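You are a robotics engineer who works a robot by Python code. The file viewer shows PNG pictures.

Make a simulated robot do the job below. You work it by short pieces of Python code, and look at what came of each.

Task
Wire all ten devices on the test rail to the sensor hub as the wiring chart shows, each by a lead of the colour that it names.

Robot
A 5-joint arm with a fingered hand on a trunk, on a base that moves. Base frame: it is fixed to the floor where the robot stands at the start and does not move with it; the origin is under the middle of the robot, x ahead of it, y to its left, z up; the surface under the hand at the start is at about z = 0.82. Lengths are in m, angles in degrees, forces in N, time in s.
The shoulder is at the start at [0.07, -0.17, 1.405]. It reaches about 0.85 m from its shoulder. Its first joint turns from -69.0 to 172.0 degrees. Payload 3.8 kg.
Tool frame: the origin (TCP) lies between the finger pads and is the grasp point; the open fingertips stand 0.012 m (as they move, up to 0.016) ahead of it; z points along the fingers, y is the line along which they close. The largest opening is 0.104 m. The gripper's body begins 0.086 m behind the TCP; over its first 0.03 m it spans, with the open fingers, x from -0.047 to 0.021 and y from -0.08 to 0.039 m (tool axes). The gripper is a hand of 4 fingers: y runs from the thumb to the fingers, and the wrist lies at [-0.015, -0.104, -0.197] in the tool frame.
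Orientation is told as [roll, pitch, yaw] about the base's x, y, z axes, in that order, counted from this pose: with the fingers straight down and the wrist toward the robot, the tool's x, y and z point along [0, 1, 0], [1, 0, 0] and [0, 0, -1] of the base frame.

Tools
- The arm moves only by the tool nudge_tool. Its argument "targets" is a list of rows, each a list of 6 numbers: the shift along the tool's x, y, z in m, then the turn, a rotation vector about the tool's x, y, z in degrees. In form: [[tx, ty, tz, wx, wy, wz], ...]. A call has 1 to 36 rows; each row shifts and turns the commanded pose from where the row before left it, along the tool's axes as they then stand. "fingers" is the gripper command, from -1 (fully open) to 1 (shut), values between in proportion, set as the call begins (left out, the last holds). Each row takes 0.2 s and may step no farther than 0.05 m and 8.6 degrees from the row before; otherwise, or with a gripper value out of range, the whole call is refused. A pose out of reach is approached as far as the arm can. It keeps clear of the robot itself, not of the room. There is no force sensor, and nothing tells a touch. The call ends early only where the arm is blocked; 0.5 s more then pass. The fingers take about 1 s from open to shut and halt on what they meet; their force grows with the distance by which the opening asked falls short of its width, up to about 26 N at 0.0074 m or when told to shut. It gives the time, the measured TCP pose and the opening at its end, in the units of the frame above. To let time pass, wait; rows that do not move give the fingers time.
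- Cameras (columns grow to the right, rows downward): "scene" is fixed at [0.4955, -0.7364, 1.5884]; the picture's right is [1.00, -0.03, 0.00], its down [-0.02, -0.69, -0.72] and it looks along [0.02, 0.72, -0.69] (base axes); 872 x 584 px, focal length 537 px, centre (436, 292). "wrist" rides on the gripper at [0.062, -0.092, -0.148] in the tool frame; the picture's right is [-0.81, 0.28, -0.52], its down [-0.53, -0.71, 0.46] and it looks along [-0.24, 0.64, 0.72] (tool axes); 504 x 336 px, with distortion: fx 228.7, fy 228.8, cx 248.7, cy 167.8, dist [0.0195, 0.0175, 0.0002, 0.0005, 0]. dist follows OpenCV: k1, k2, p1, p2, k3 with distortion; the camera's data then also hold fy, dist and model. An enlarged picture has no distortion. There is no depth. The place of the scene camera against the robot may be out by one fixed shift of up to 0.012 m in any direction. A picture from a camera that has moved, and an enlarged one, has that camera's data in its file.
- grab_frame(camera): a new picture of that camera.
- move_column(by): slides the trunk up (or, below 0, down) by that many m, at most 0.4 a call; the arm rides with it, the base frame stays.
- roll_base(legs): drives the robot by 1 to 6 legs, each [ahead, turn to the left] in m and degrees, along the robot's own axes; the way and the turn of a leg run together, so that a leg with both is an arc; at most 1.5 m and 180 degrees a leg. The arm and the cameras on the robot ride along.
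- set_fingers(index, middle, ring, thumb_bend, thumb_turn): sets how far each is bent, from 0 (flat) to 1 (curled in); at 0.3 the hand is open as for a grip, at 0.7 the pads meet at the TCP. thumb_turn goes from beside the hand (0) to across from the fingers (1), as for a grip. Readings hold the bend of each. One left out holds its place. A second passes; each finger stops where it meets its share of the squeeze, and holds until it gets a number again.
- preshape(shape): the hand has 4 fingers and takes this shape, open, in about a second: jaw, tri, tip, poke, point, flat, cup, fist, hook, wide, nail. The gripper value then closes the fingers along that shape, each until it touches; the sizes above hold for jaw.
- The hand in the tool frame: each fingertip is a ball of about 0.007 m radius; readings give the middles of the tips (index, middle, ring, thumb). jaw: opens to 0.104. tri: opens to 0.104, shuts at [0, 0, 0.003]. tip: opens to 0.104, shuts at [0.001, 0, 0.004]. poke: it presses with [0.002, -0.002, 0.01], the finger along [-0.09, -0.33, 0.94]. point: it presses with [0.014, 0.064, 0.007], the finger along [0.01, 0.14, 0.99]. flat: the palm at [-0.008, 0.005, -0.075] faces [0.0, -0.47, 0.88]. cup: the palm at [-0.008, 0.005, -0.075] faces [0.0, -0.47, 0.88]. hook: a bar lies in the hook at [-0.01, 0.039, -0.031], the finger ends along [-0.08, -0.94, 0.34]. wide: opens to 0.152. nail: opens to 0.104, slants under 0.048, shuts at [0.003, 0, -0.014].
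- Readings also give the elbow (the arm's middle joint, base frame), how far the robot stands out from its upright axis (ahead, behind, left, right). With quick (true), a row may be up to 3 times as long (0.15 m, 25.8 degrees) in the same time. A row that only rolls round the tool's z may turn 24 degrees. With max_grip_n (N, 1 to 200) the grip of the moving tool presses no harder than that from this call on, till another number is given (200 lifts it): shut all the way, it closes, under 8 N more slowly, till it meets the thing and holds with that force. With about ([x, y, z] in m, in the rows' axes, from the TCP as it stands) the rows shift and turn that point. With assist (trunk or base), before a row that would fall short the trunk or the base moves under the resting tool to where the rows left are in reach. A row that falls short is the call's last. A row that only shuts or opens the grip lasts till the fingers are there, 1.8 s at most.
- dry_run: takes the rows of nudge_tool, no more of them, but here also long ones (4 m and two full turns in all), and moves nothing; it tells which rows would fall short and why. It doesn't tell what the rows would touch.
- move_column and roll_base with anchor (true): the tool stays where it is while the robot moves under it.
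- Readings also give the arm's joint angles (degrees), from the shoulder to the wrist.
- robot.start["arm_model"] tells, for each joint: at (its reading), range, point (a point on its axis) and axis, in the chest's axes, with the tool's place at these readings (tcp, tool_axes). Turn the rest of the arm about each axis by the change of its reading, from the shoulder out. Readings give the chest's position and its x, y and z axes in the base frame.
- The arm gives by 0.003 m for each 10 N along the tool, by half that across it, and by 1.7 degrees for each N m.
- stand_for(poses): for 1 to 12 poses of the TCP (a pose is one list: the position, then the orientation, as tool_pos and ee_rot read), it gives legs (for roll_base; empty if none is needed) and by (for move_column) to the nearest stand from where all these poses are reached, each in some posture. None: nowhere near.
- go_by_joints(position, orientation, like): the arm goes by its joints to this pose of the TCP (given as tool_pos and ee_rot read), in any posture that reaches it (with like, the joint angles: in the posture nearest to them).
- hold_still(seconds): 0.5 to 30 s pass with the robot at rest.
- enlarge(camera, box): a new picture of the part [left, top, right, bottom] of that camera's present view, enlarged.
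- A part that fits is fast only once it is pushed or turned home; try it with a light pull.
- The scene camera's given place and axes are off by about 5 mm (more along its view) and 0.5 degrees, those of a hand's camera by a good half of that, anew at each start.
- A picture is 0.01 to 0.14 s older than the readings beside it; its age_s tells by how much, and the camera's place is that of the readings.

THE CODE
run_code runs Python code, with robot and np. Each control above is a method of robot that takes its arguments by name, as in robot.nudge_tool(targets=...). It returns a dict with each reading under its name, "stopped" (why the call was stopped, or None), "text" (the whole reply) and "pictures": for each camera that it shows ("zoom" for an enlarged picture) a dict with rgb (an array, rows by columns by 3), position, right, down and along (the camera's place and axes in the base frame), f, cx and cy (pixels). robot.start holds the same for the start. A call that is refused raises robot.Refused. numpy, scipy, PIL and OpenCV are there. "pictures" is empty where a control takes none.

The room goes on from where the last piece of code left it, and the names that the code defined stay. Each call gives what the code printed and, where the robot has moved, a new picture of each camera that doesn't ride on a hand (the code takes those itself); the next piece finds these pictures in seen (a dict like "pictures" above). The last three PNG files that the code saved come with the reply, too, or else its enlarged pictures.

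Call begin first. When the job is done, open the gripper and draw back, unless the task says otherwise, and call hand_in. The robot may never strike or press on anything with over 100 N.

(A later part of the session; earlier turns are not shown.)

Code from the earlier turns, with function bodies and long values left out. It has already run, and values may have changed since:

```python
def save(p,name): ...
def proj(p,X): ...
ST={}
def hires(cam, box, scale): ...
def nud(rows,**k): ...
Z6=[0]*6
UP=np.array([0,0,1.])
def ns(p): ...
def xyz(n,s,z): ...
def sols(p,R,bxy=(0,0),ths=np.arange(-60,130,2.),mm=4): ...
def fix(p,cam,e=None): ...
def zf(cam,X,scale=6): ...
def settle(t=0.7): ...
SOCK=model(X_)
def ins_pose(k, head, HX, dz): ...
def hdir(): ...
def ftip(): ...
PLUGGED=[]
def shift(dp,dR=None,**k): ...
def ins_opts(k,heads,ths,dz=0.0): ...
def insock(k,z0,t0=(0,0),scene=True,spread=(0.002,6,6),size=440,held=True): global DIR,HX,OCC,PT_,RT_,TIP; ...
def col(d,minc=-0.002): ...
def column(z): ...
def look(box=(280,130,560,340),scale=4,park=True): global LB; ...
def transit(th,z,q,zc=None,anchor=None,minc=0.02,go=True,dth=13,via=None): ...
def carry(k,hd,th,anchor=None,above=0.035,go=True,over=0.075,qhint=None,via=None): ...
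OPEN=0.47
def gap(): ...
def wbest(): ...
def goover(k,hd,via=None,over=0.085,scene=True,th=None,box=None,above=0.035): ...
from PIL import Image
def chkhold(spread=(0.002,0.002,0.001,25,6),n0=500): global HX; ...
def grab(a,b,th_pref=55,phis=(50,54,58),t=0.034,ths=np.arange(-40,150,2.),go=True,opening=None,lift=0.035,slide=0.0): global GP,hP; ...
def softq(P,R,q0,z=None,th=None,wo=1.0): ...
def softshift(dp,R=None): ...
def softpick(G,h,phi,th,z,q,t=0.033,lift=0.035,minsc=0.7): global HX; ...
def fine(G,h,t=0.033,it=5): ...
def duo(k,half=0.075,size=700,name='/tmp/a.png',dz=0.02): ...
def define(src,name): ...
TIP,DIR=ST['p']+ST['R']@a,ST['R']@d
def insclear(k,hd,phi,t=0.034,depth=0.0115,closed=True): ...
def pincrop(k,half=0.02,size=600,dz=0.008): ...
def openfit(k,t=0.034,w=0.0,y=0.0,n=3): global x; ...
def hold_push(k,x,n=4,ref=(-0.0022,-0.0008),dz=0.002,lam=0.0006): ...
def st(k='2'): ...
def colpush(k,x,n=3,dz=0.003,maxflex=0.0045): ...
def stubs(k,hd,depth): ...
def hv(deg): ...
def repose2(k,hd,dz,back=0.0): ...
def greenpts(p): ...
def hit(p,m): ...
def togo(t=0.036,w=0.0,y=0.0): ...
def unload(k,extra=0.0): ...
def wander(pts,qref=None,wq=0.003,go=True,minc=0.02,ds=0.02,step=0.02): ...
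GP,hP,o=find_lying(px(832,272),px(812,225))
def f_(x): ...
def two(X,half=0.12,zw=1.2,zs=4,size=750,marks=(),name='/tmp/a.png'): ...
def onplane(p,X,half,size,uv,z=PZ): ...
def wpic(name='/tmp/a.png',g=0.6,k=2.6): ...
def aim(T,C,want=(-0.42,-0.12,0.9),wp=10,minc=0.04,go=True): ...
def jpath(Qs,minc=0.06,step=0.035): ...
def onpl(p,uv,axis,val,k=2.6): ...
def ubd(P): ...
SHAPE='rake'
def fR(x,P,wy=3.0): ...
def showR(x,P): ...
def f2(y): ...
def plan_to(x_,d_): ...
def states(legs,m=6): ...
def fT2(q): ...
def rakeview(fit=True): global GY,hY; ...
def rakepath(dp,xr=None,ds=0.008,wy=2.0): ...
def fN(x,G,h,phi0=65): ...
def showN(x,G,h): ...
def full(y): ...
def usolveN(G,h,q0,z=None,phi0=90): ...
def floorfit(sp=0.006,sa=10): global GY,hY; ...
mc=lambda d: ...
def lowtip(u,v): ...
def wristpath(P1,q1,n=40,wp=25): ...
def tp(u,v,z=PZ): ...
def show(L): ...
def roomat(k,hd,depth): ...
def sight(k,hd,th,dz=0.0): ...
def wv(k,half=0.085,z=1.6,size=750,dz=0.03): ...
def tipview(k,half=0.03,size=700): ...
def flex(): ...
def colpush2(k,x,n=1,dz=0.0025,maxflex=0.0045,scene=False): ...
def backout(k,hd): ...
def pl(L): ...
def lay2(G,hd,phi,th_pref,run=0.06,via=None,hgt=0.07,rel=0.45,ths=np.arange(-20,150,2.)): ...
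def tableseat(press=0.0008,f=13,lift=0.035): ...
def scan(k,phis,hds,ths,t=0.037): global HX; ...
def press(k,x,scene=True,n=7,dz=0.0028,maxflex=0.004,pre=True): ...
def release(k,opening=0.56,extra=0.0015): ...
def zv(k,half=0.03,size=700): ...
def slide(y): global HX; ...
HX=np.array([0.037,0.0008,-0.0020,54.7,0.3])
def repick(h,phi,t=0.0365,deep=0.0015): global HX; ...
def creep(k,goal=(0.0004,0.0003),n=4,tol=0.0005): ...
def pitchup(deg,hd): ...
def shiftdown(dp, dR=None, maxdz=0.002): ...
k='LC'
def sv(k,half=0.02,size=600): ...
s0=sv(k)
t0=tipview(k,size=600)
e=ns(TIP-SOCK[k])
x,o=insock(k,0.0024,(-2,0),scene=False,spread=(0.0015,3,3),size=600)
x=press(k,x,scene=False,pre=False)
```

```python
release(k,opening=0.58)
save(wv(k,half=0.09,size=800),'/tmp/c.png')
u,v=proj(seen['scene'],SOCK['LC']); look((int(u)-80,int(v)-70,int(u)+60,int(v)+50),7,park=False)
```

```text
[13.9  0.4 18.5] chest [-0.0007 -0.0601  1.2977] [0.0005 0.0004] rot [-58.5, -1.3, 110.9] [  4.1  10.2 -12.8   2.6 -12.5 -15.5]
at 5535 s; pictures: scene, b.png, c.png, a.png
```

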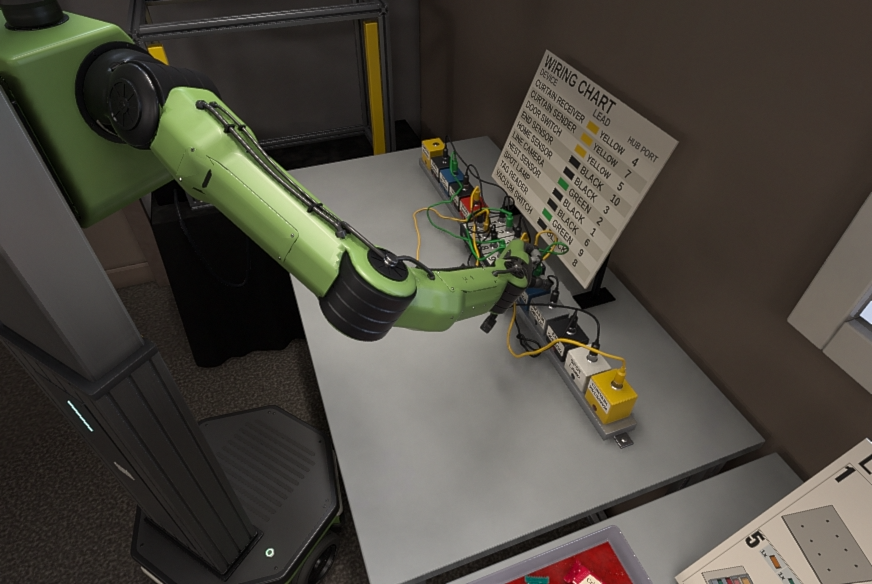

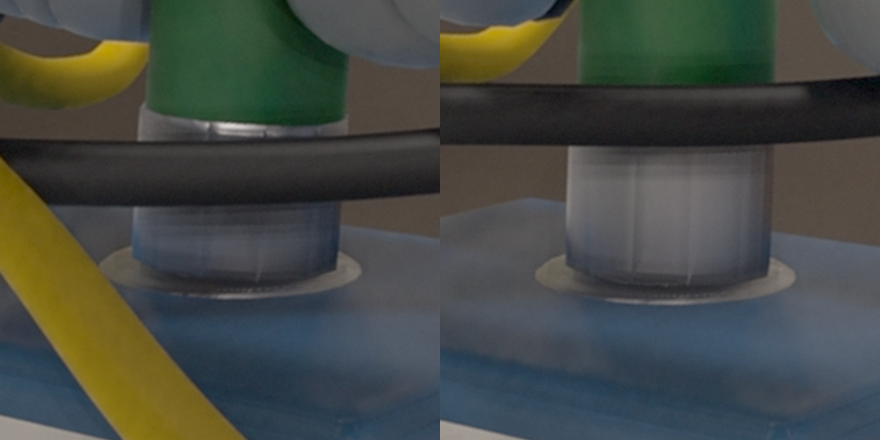

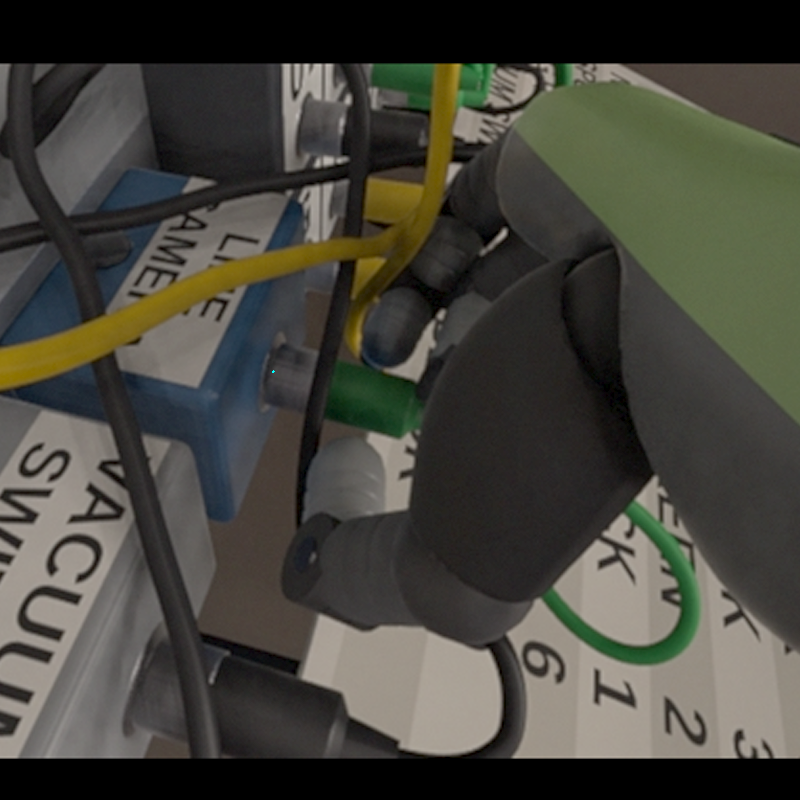

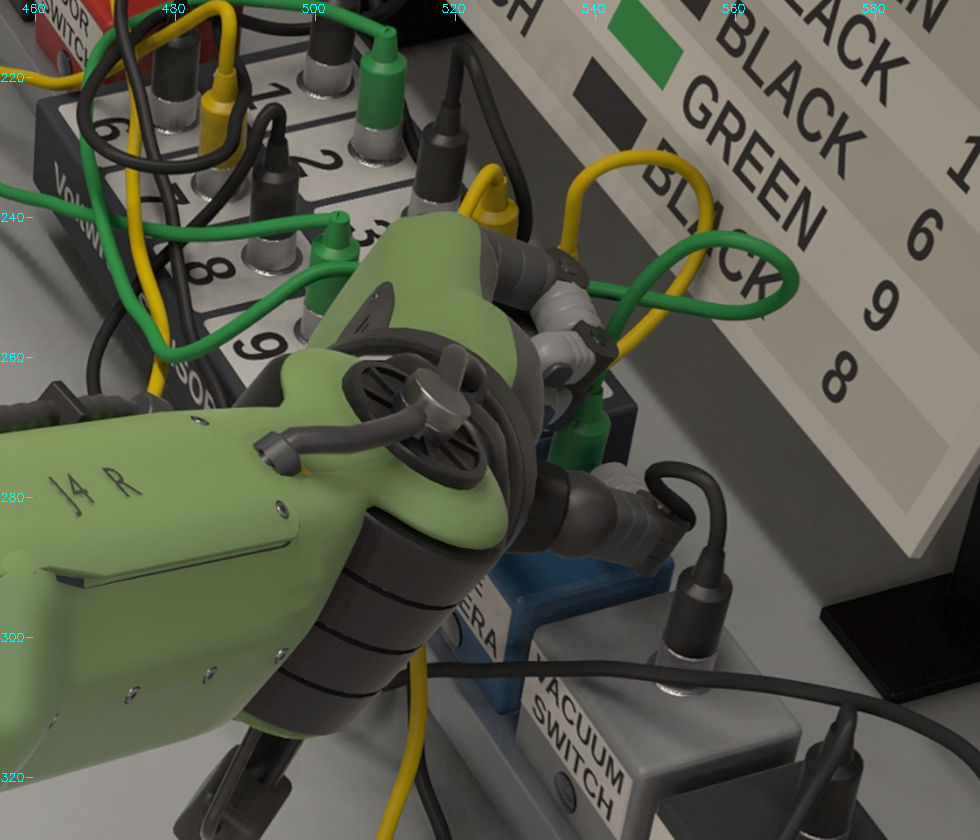

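```python
HX[2]=0; h=hdir()
shift(UP*0.006); shift(-h*0.018+UP*0.012); settle(0.5)
look((int(u)-80,int(v)-70,int(u)+60,int(v)+50),5,park=False); i1=np.array(Image.open('/tmp/a.png').convert('RGB'))
shift(-h*0.032+UP*0.02); settle(0.5)
look((int(u)-80,int(v)-70,int(u)+60,int(v)+50),5,park=False); i2=np.array(Image.open('/tmp/a.png').convert('RGB'))
save(np.hstack([i1,i2]),'/tmp/a.png'); wpic('/tmp/b.png'); print(flex())
```

```text
0.00029920034650985966
at 5542 s; pictures: scene, a.png, b.png
```

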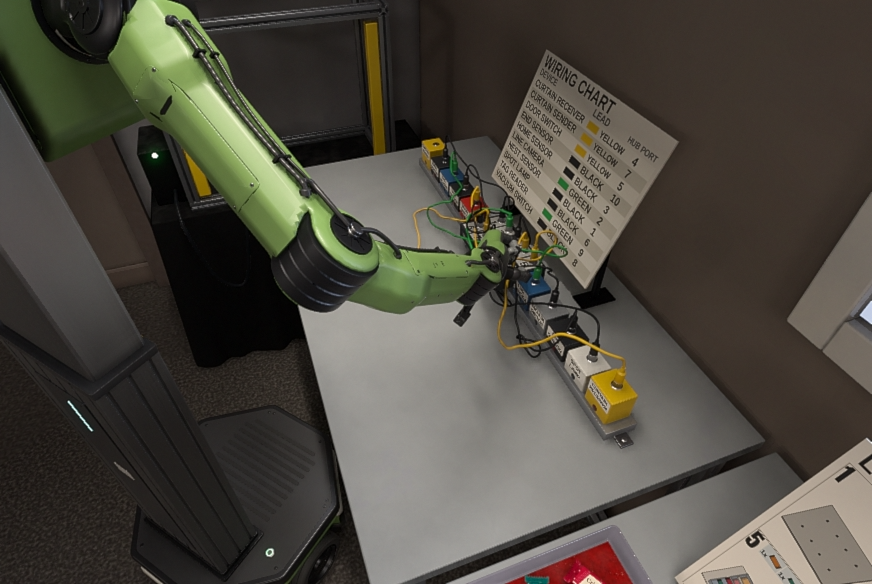

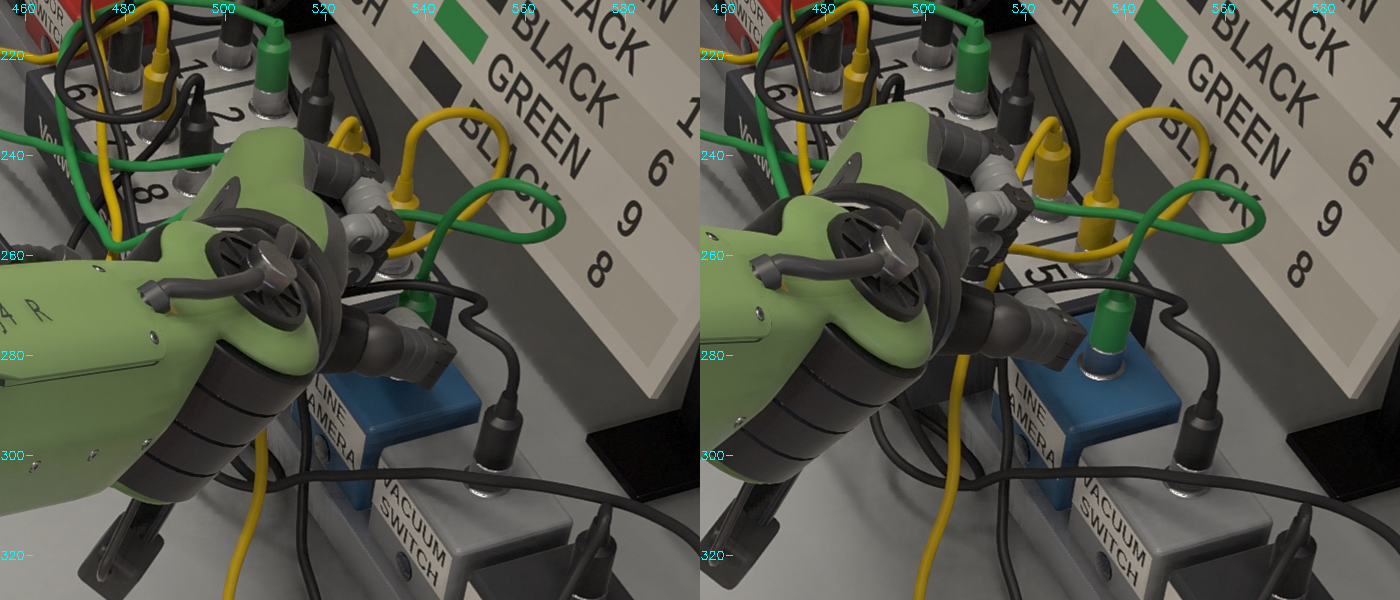

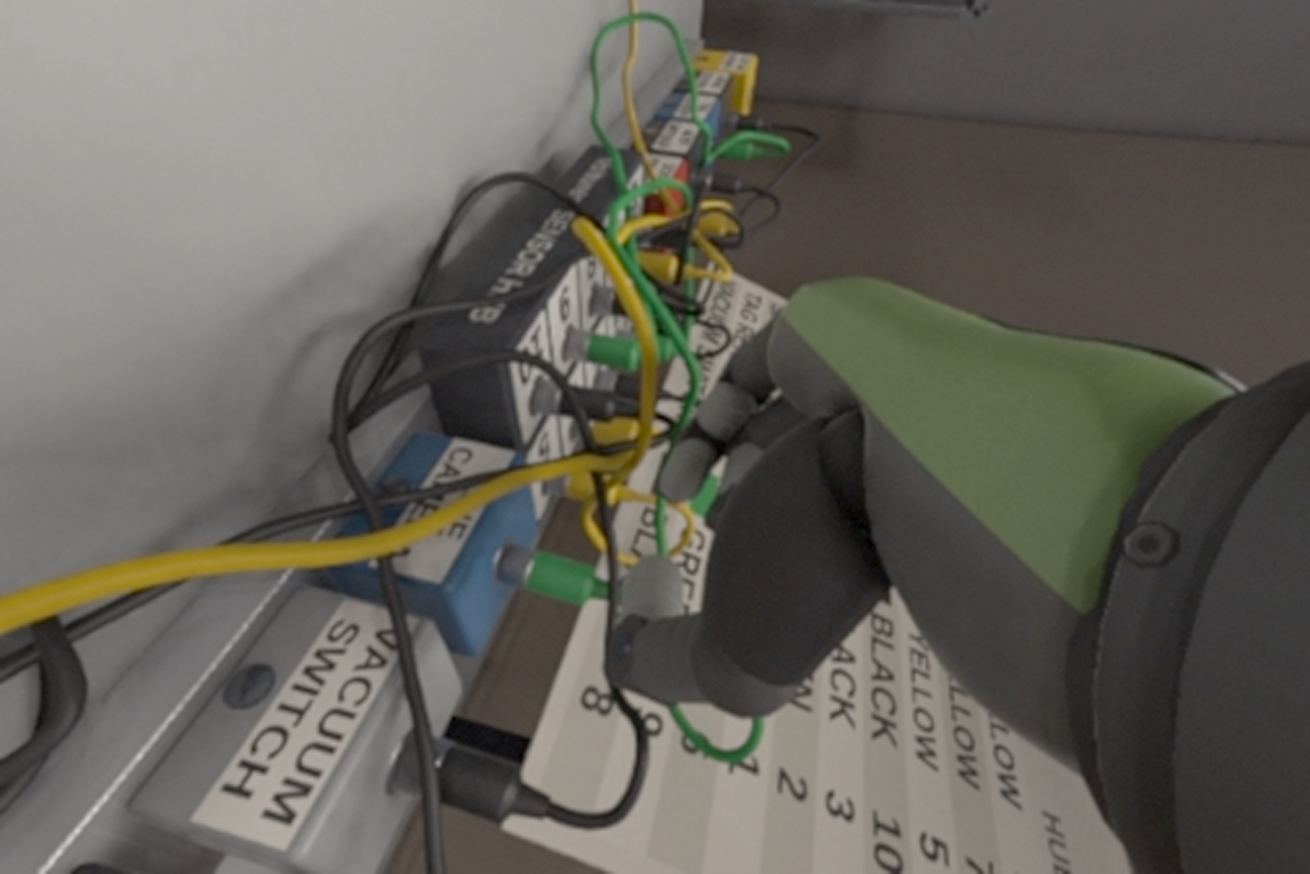

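```python
col(min(0.09,1.483-ST['cp'][2])); settle(0.5)
if 'LC' not in PLUGGED: PLUGGED.append('LC')
look((360,120,580,320),6)
p=hires('scene',[455,190,575,310],8); save(np.clip(255*(p['rgb']/255.)**0.7,0,255).astype(np.uint8),'/tmp/b.png')
```

```text
    if SHAPE=='nail' and gap()>19: nud([Z6],fingers=1,max_grip_n=13); o=o+chkhold(spread=(0.002,0.003,0.001,8,6),n0=400)
    save(sheet(o,len(o)),'/tmp/a.png'); assert gap()>19; return o[-1:]

at 5550 s; pictures: scene, a.png, b.png
```

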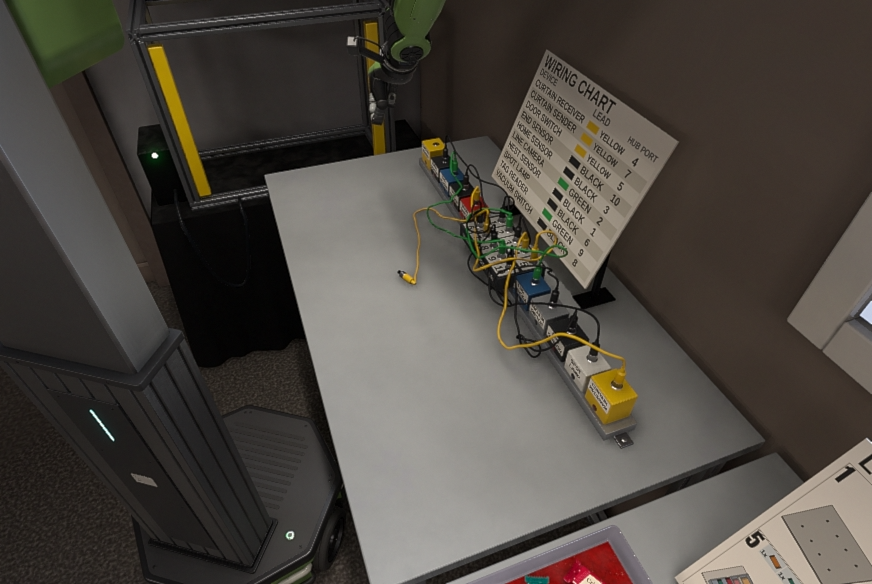

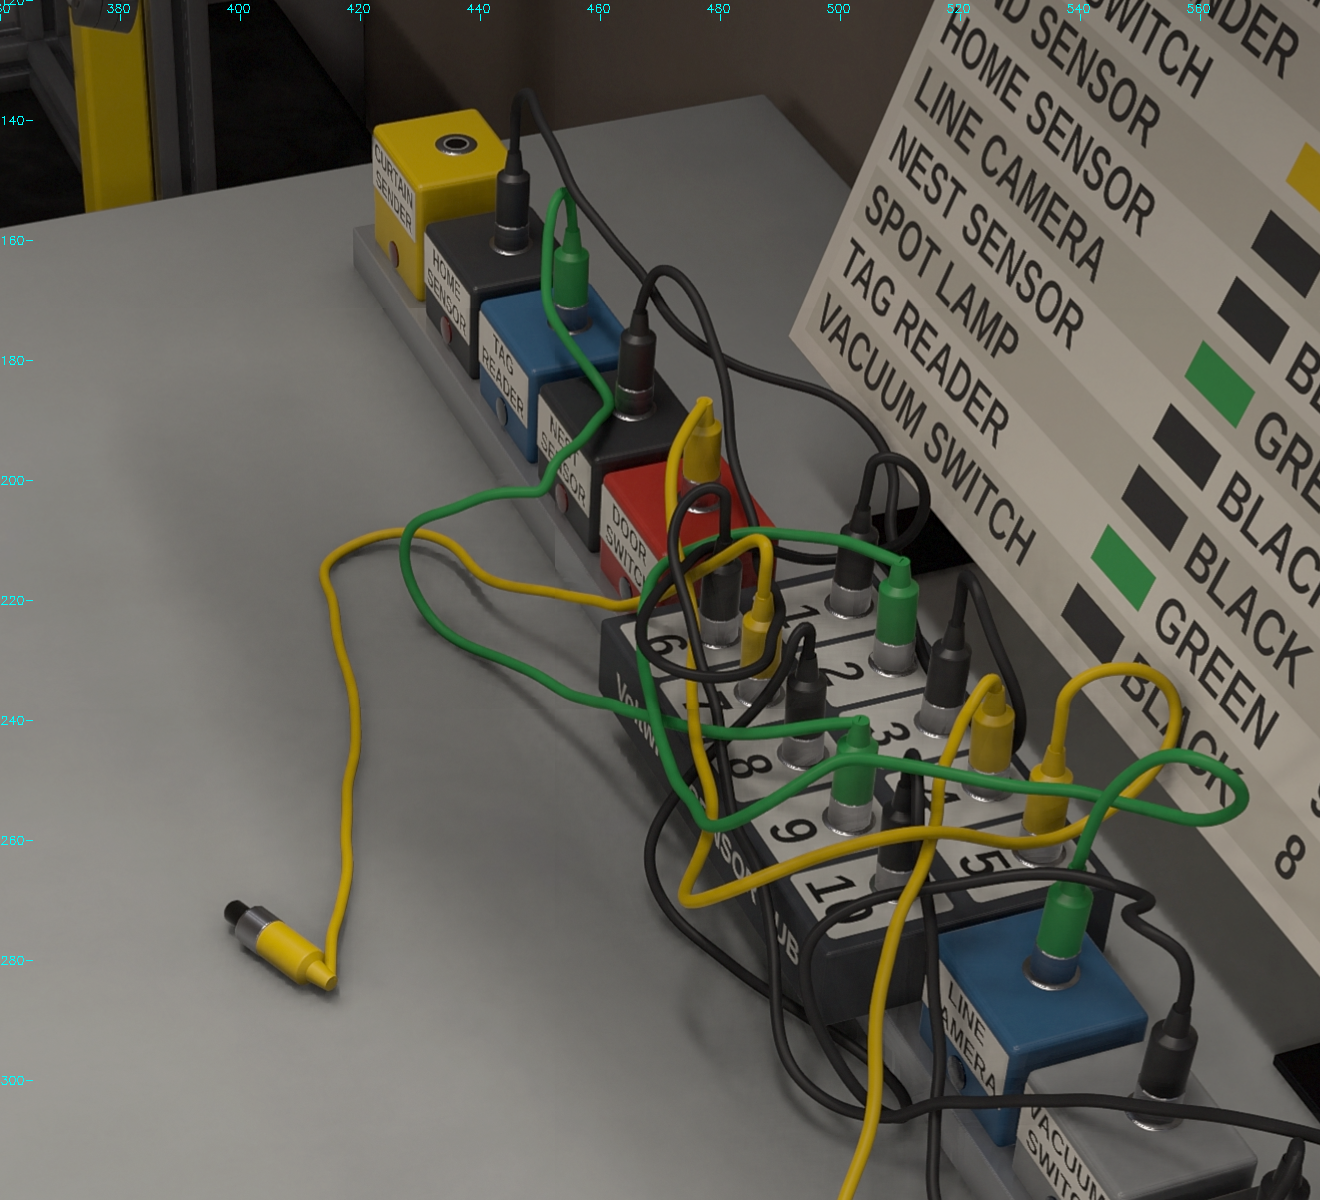

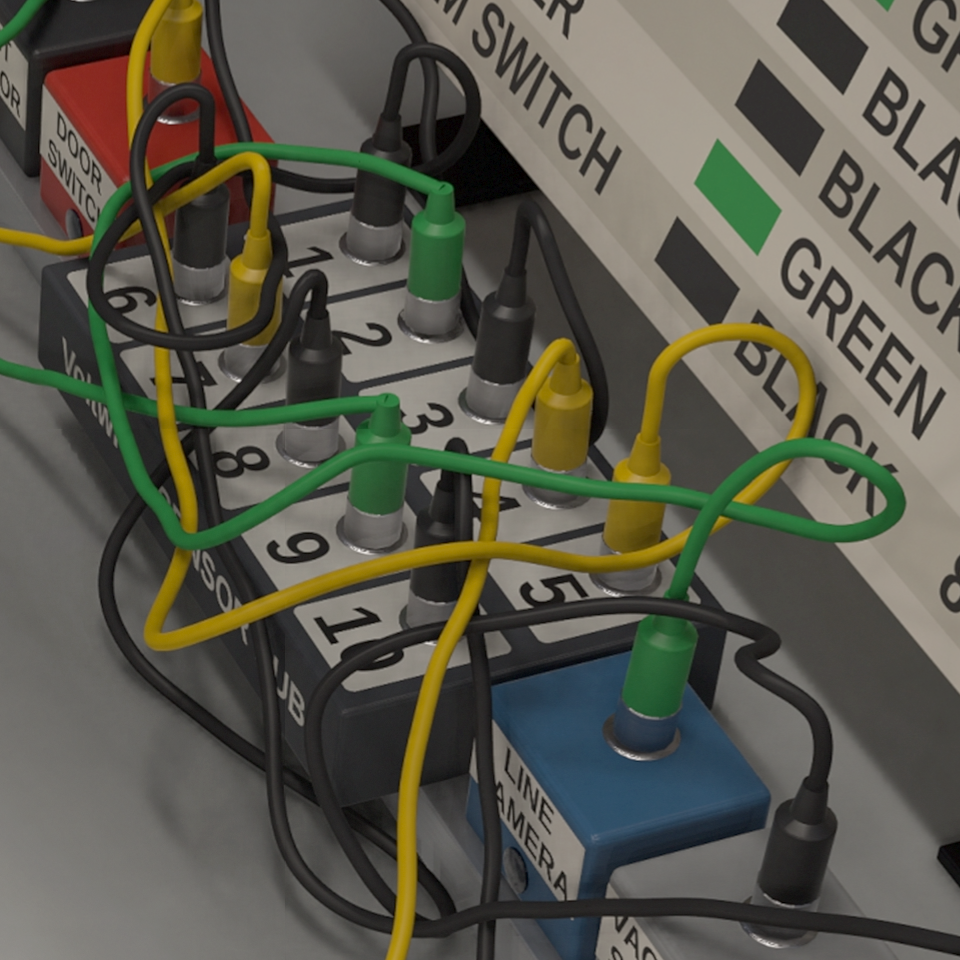

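```python
scan('CS',(56,63),(-40,-28,-15,0,12),np.arange(84,136,6.))
o=grab((397.5,271),(415,283),th_pref=100,phis=(55,54,57),t=0.036,go=False); print(GP,hP,ST['cp'])
```

```text
-40 56 114:z1.22,g1.4,c22,m34,r19 120:z1.30,g2.3,c22,m44,r31 126:z1.35,g3.1,c22,m52,r39 132:z1.39,g4.0,c22,m40,r45
-40 63 120:z1.25,g1.9,c21,m36,r28 126:z1.31,g2.7,c21,m44,r38 132:z1.35,g3.4,c21,m46,r44
-28 56 108:z1.20,g1.7,c22,m41,r8 114:z1.27,g2.6,c22,m49,r24 120:z1.32,g3.2,c22,m48,r36 126:z1.36,g3.8,c22,m40,r46 132:z1.38,g4.3,c22,m35,r53
-28 63 114:z1.22,g2.0,c21,m42,r23 120:z1.28,g2.7,c21,m44,r37 126:z1.32,g3.2,c21,m35,r46 132:z1.35,g3.7,c21,m30,r54
-15 56 102:z1.22,g3.4,c22,m54,r-4 108:z1.26,g4.7,c22,m60,r12 120:z1.31,g4.7,c22,m28,r52 126:z1.33,g3.8,c22,m8,r75
-15 63 108:z1.20,g3.0,c21,m52,r14 114:z1.24,g3.0,c21,m38,r38 120:z1.28,g2.8,c21,m18,r60
0 56 96:z1.19,g3.6,c13,m7,r83 102:z1.20,g3.5,c13,m15,r71 102:z1.32,g4.7,c13,m69,r-8 108:z1.23,g1.9,c13,m29,r48 108:z1.29,g2.2,c13,m50,r17
0 63 
12 56 102:z1.19,g1.7,c6,m33,r42
12 63 
plug [ 0.4715 -0.0441  0.8271] head 131.5 [2.12]
phi 55
  th 78 z 1.374 [-44.  48.  87.   5.  98.] m 21 g 1.7
[0.461  0.1086 0.8271] 131.5193219795484 [ 0.0003 -0.0613  1.4833]
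at 5550 s; pictures: a.png
```

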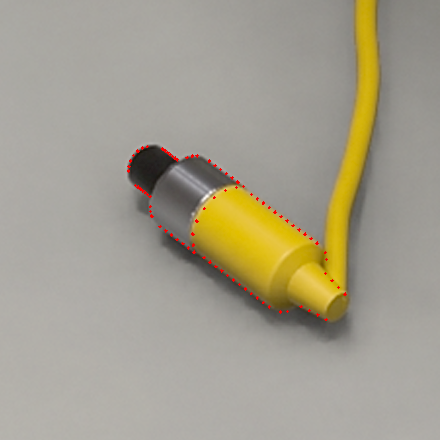

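```python
print(OPEN,SHAPE)
p=zf('scene',GP,6); 
def hit(p,u,v,z): 
    d=p['along']+p['right']*(u-p['cx'])/p['f']+p['down']*(v-p['cy'])/p['f']; return p['position']+d*(z-p['position'][2])/d[2]
S0=fix(seen['scene'],'scene') if 'fix' in globals() else seen['scene']
for uv in [(415,283),(415.3,278),(417.5,270),(418,260),(419,240)]:
    X=hit(S0,*uv,0.8225); d=X-GP; print(uv,np.round([d@hv(hP)*1000,d@hv(hP+90)*1000],1))
```

```text
    o=pick_here(G,h,phi=phi,t=t,force=force,lift=lift,press=0.002,slide=slide,minsc=minsc); return o[:1]+inhand()

0.5 nail
(415, 283) [-14.9  -4.8]
(415.3, 278) [ -3.6 -15.7]
(417.5, 270) [ 12.5 -36.4]
(418, 260) [ 36.8 -59.6]
(419, 240) [  88.6 -108.9]
at 5550 s; pictures: 11597_zoom.png
```

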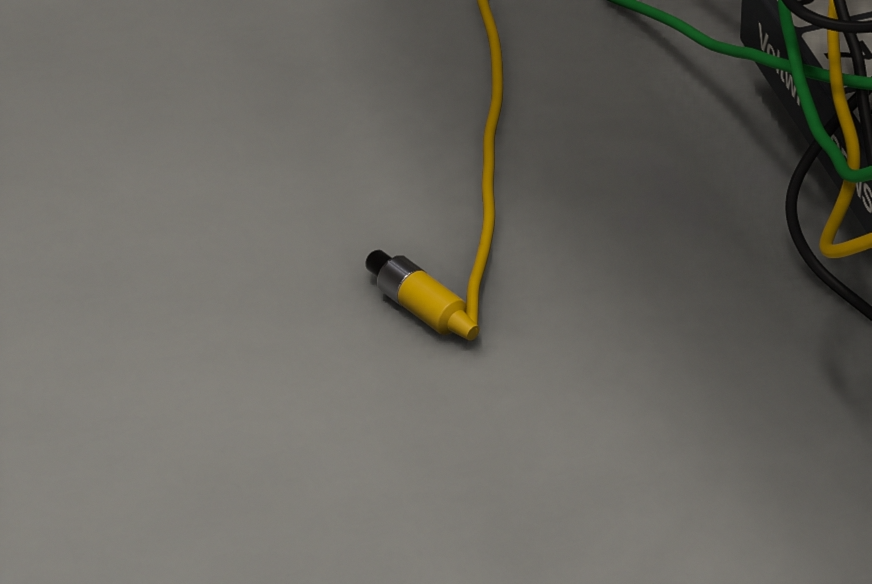

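```python
o=grab((397.5,271),(415,283),th_pref=80,phis=(55,54,57),t=0.036,opening=0.56); print(HX,gap(),wbest(),ftip())
```

```text
plug [ 0.4715 -0.0441  0.8271] head 131.5 [2.12]
phi 55
  th 78 z 1.374 [-44.  48.  87.   5.  98.] m 21 g 1.7
 pick offset [  2.7  -1.6 -19.1] head 131.0 [1.35]
 pick offset [-0.2 -0.3 -3.7] head 127.5 [1.75]
HX [34.2  5.1  0.  71.2  0.6] [0.84] open 0.0108 [  4.   12.5 -15.1   2.1 -13.9 -15. ]
w 4.2 gap 26.4
  hold [33.8  2.7  1.5 69.6  5. ] [1.78] w -0.1 gap 26.4 [  4.   12.5 -15.1   2.1 -13.9 -15. ]
[ 0.0338  0.0027  0.0015 69.6308  5.0219] 26.4 -0.1 [  4.   12.5 -15.1   2.1 -13.9 -15. ]
at 5565 s; pictures: scene, a.png
```

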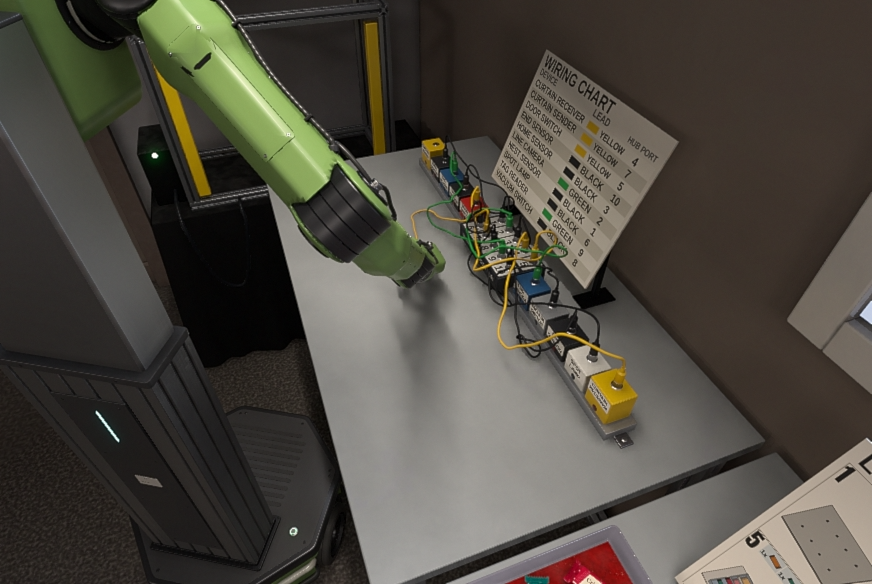

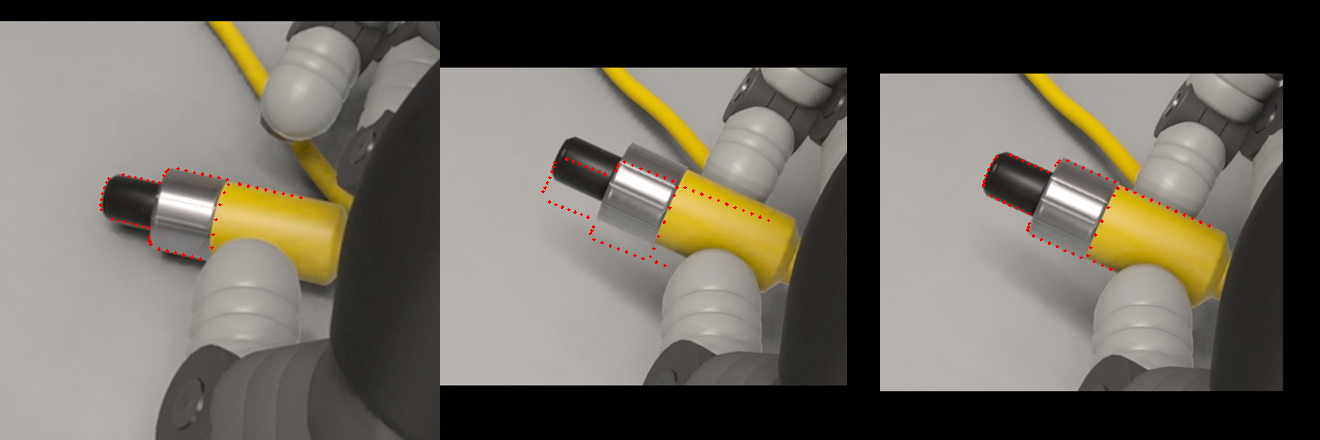

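```python
wpic('/tmp/b.png')
scan('CS',(66,72),(-36,-28,-20),np.arange(108,140,4.),t=0.034)
print(ST['th'],ST['q'],ST['cp'])
```

```text
-36 66 116:z1.18,g1.5,c17,m32,r20 120:z1.24,g2.0,c17,m37,r30 124:z1.28,g2.5,c17,m42,r36 128:z1.31,g2.9,c17,m42,r42 132:z1.34,g3.3,c17,m40,r46 136:z1.36,g3.8,c17,m38,r49
-36 72 120:z1.20,g1.8,c16,m32,r28 124:z1.24,g2.3,c16,m36,r35 128:z1.28,g2.6,c16,m39,r41 132:z1.31,g3.0,c16,m36,r45 136:z1.33,g3.4,c16,m34,r48
-28 66 116:z1.22,g2.1,c17,m41,r27 120:z1.26,g2.5,c17,m42,r36 124:z1.29,g2.8,c17,m36,r43 128:z1.31,g3.2,c17,m32,r49 132:z1.33,g3.5,c17,m28,r54 136:z1.35,g3.7,c17,m25,r57
-28 72 120:z1.22,g2.2,c16,m39,r36 124:z1.26,g2.6,c16,m33,r43 128:z1.28,g2.9,c16,m28,r49 132:z1.31,g3.2,c16,m24,r53 136:z1.32,g3.4,c16,m22,r57
-20 66 112:z1.20,g2.2,c17,m46,r24 116:z1.24,g2.5,c17,m39,r37 120:z1.27,g2.8,c17,m29,r47 124:z1.29,g3.0,c17,m22,r56 128:z1.31,g3.2,c17,m16,r62 132:z1.32,g3.4,c17,m11,r68 136:z1.33,g3.6,c17,m7,r72
-20 72 116:z1.21,g2.1,c16,m34,r39 120:z1.24,g2.4,c16,m25,r50 124:z1.26,g2.7,c16,m18,r57 128:z1.28,g3.0,c16,m13,r63 132:z1.30,g3.2,c16,m8,r67
77.97767112041019 [-44.6  48.3  86.8   5.7  98.1] [ 0.0005 -0.062   1.4062]
at 5565 s; pictures: b.png
```

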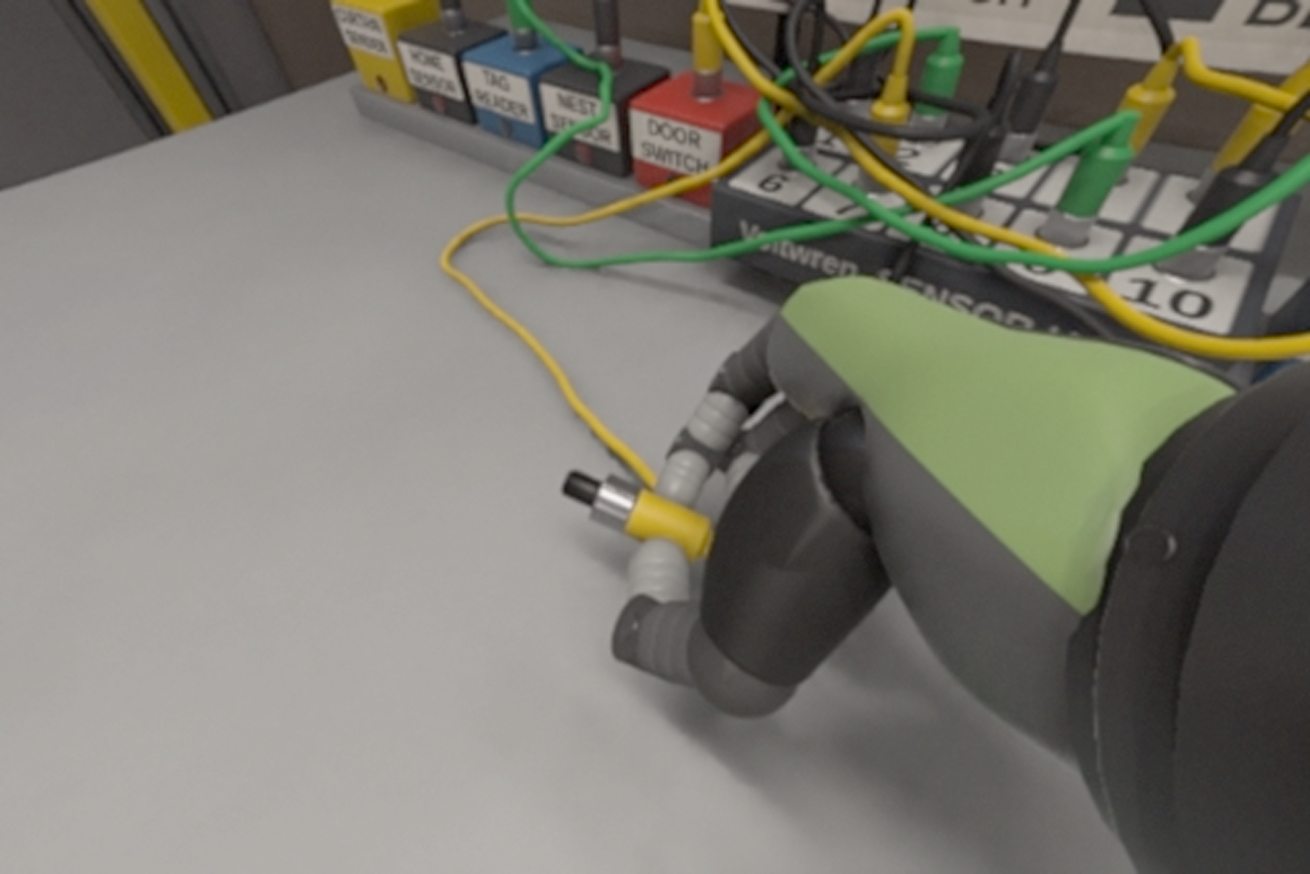

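```python
nud([Z6],fingers=1,max_grip_n=14)
anc=SOCK['7']+UP*0.05
for via in (None,xyz(0.53,0.19,0.95),xyz(0.50,0.21,0.95)):
    try: carry('CS',-28,122,anchor=anc,over=0.06,go=False,via=via)
    except AssertionError as e: print('no',e)
```

```text
transit: zc 1.478 turns 4 clear 0.105 far 0.43 n 0.47..0.70 s -0.04..0.37 z 0.92..1.14
 transit: zc 1.478 turns 4 clear 0.105 far 0.44 n 0.47..0.69 s -0.04..0.38 z 0.92..1.14
 transit: zc 1.478 turns 4 clear 0.105 far 0.45 n 0.45..0.69 s -0.04..0.39 z 0.92..1.14
at 5565 s; pictures: scene
```

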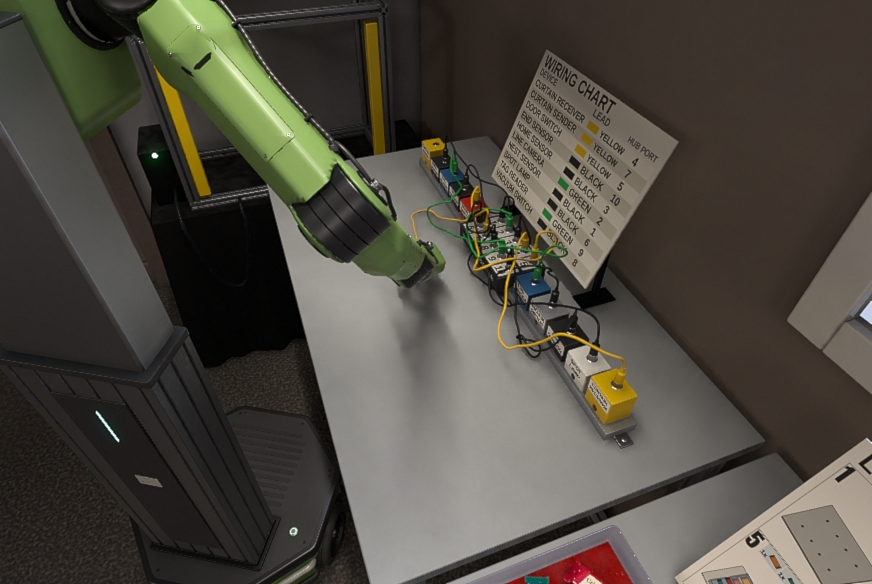

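```python
best=None
for hd_ in (-28,-20,-36):
    p,R=ins_pose('CS',hd_,HX,0.05); p=p+xyz(0.585,0.20,0.897)-SOCK['CS']
    L=[(th_,z_,q_,g_) for th_,z_,q_,g_ in sols(p,R,ST['cp'][:2],ths=np.arange(80,140,4.),mm=6) if 1.2<z_<1.45]
    print(hd_,[(int(a),round(b,2),np.round(c).tolist(),round(d,1)) for a,b,c,d in L])
print(ins_opts('CS',[-28],[122]))
```

```text
-28 [(100, np.float64(1.22), [-24.0, 78.0, 125.0, -101.0, 27.0], np.float64(1.8)), (104, np.float64(1.27), [-37.0, 82.0, 121.0, -98.0, 41.0], np.float64(2.1)), (108, np.float64(1.3), [-46.0, 83.0, 117.0, -96.0, 52.0], np.float64(2.3)), (112, np.float64(1.33), [-53.0, 83.0, 113.0, -94.0, 59.0], np.float64(2.6)), (116, np.float64(1.35), [-58.0, 81.0, 110.0, -92.0, 65.0], np.float64(2.7))]
-20 [(100, np.float64(1.25), [-43.0, 93.0, 124.0, -92.0, 47.0], np.float64(1.7)), (104, np.float64(1.3), [-56.0, 97.0, 119.0, -91.0, 62.0], np.float64(2.0))]
-36 [(104, np.float64(1.24), [-24.0, 75.0, 120.0, -106.0, 30.0], np.float64(1.8)), (108, np.float64(1.29), [-34.0, 75.0, 115.0, -103.0, 40.0], np.float64(2.2)), (112, np.float64(1.32), [-41.0, 74.0, 111.0, -100.0, 48.0], np.float64(2.4)), (116, np.float64(1.35), [-46.0, 72.0, 107.0, -97.0, 54.0], np.float64(2.6)), (120, np.float64(1.38), [-50.0, 70.0, 103.0, -94.0, 59.0], np.float64(2.8)), (124, np.float64(1.4), [-53.0, 68.0, 99.0, -92.0, 63.0], np.float64(2.9)), (128, np.float64(1.41), [-56.0, 65.0, 95.0, -89.0, 66.0], np.float64(3.0)), (132, np.float64(1.43), [-58.0, 62.0, 92.0, -86.0, 69.0], np.float64(3.1)), (136, np.float64(1.44), [-59.0, 58.0, 88.0, -84.0, 71.0], np.float64(3.1))]
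[{'hd': -28, 'th': 122, 'z': np.float64(1.2700230583686396), 'q': array([-23.0965,  70.7974,  74.3466, -70.2842,  31.5139]), 'g': np.float64(2.5800543466159898), 'c': np.float64(0.015285275663364092)}]
at 5565 s; pictures: none, as the robot has not moved
```

```python
p,R=ins_pose('CS',-28,HX,0.05); p=p+xyz(0.585,0.20,0.897)-SOCK['CS']
th_,z_,q_,g_=[o for o in sols(p,R,ST['cp'][:2],ths=np.array([108.]),mm=6) if 1.2<o[1]<1.45][0]
transit(th_,z_,q_,1.45,anc,minc=0.02,go=False)
transit(th_,z_,q_,1.45,anc,minc=0.02)
column(z_+0.02); settle(0.5); print(gap(),np.round(ns(ST['p']),3),ST['cp'])
wpic('/tmp/b.png'); look((340,90,560,300),5,park=False)
```

```text
transit: zc 1.450 turns 3 clear 0.078 far 0.30 n 0.47..0.59 s -0.04..0.21 z 0.89..1.13
 transit: zc 1.450 turns 3 clear 0.078 far 0.30 n 0.47..0.59 s -0.04..0.21 z 0.89..1.13
26.0 [0.593 0.196 0.998] [-0.0003 -0.0612  1.3235]
at 5581 s; pictures: scene, b.png, a.png
```

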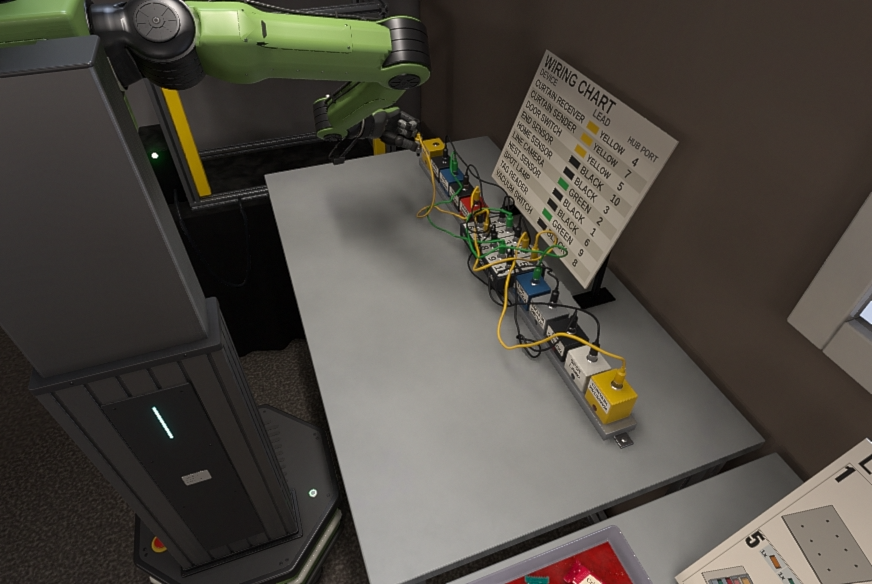

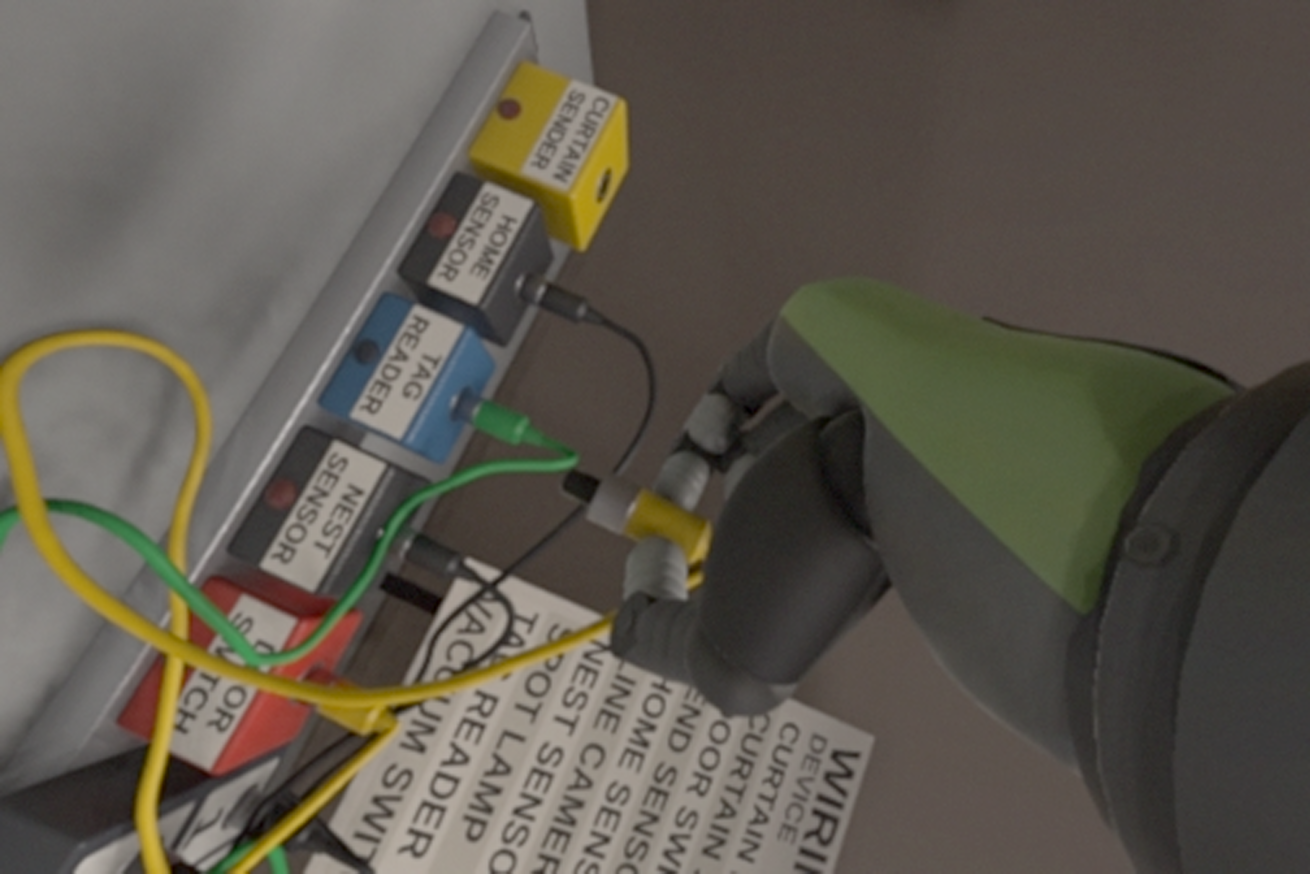

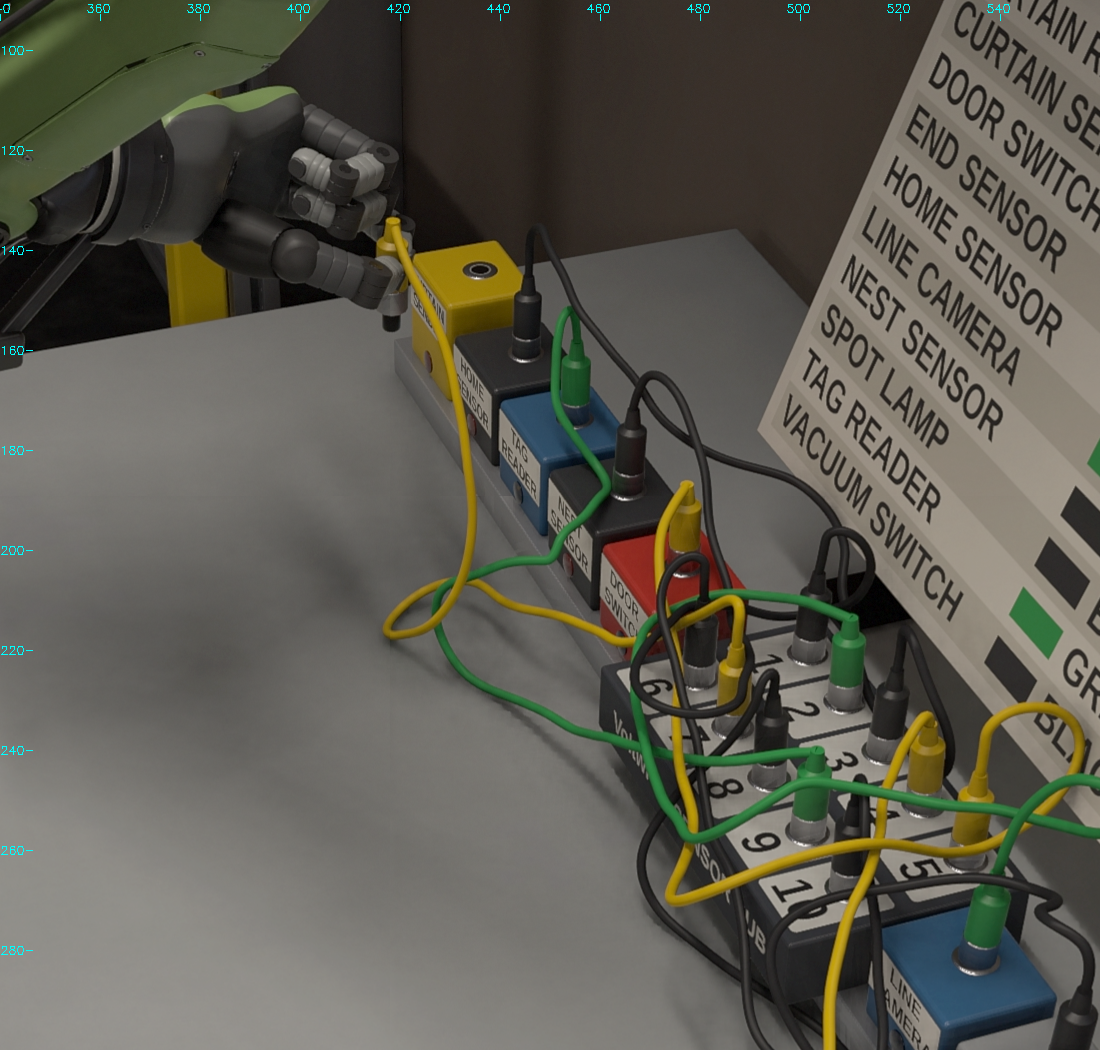

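```python
k='CS'
o=chkhold(spread=(0.002,0.003,0.001,8,6),n0=400)
scan('CS',(HX[3],),(-28,),np.arange(116,132,2.),t=HX[0])
carry('CS',-28,122,anchor=anc,over=0.05,go=False)
```

```text
hold [33.9  0.5 -0.4 68.4  7.9] [1.33] w 0.4 gap 26.0 [  4.   12.5 -15.1   3.4 -13.5 -14.5]
-28 68.43503779077936 116:z1.20,g2.0,c17,m39,r27 118:z1.23,g2.2,c17,m41,r32 120:z1.25,g2.4,c17,m41,r37 122:z1.26,g2.6,c17,m37,r40 124:z1.28,g2.7,c17,m35,r44 126:z1.29,g2.9,c17,m32,r47 128:z1.30,g3.1,c17,m30,r49 130:z1.31,g3.2,c17,m28,r52
 transit: zc 1.336 turns 2 clear 0.047 far 0.38 n 0.59..0.69 s 0.20..0.36 z 0.98..1.04
at 5582 s; pictures: scene, 11642_zoom.png
```

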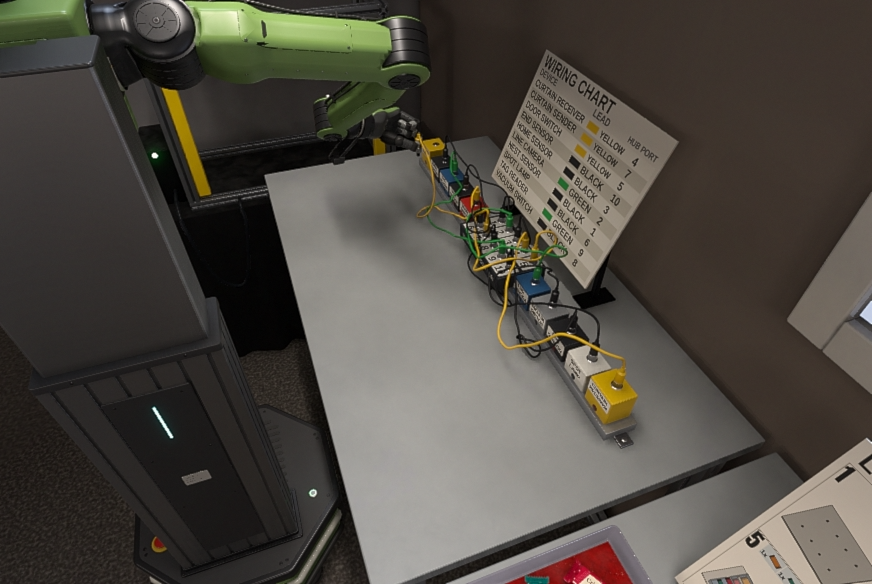

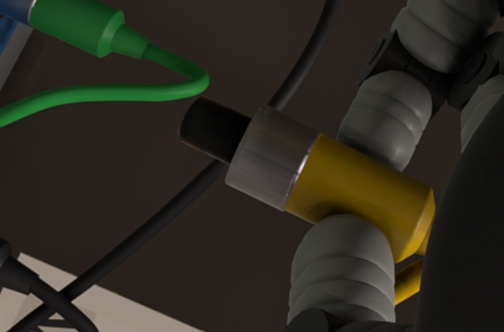

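```python
o=goover('CS',-28,th=122,over=0.05,above=0.035,via=xyz(0.615,0.30,1.0),box=(380,90,540,270))
```

```text
transit: zc 1.336 turns 2 clear 0.047 far 0.00 n 0.58..0.69 s 0.20..0.37 z 0.98..1.04
  loc [0.1 0.3 0.3] [ 0.2 -0.2  0.2] socks ['CS'] patches 0/0 rms 0.1 learnt 0
HX [33.8  0.7 -0.1 72.1  5.4] [1.12, 1.24] | tip-sock n,s,z [-1.5  0.2 34.9] tilt [-4.3 -0.4] gap 26.0
w 0.2 gap 26.0 [  4.   12.5 -15.1   3.4 -13.5 -14.5]
at 5591 s; pictures: scene, b.png, a.png
```

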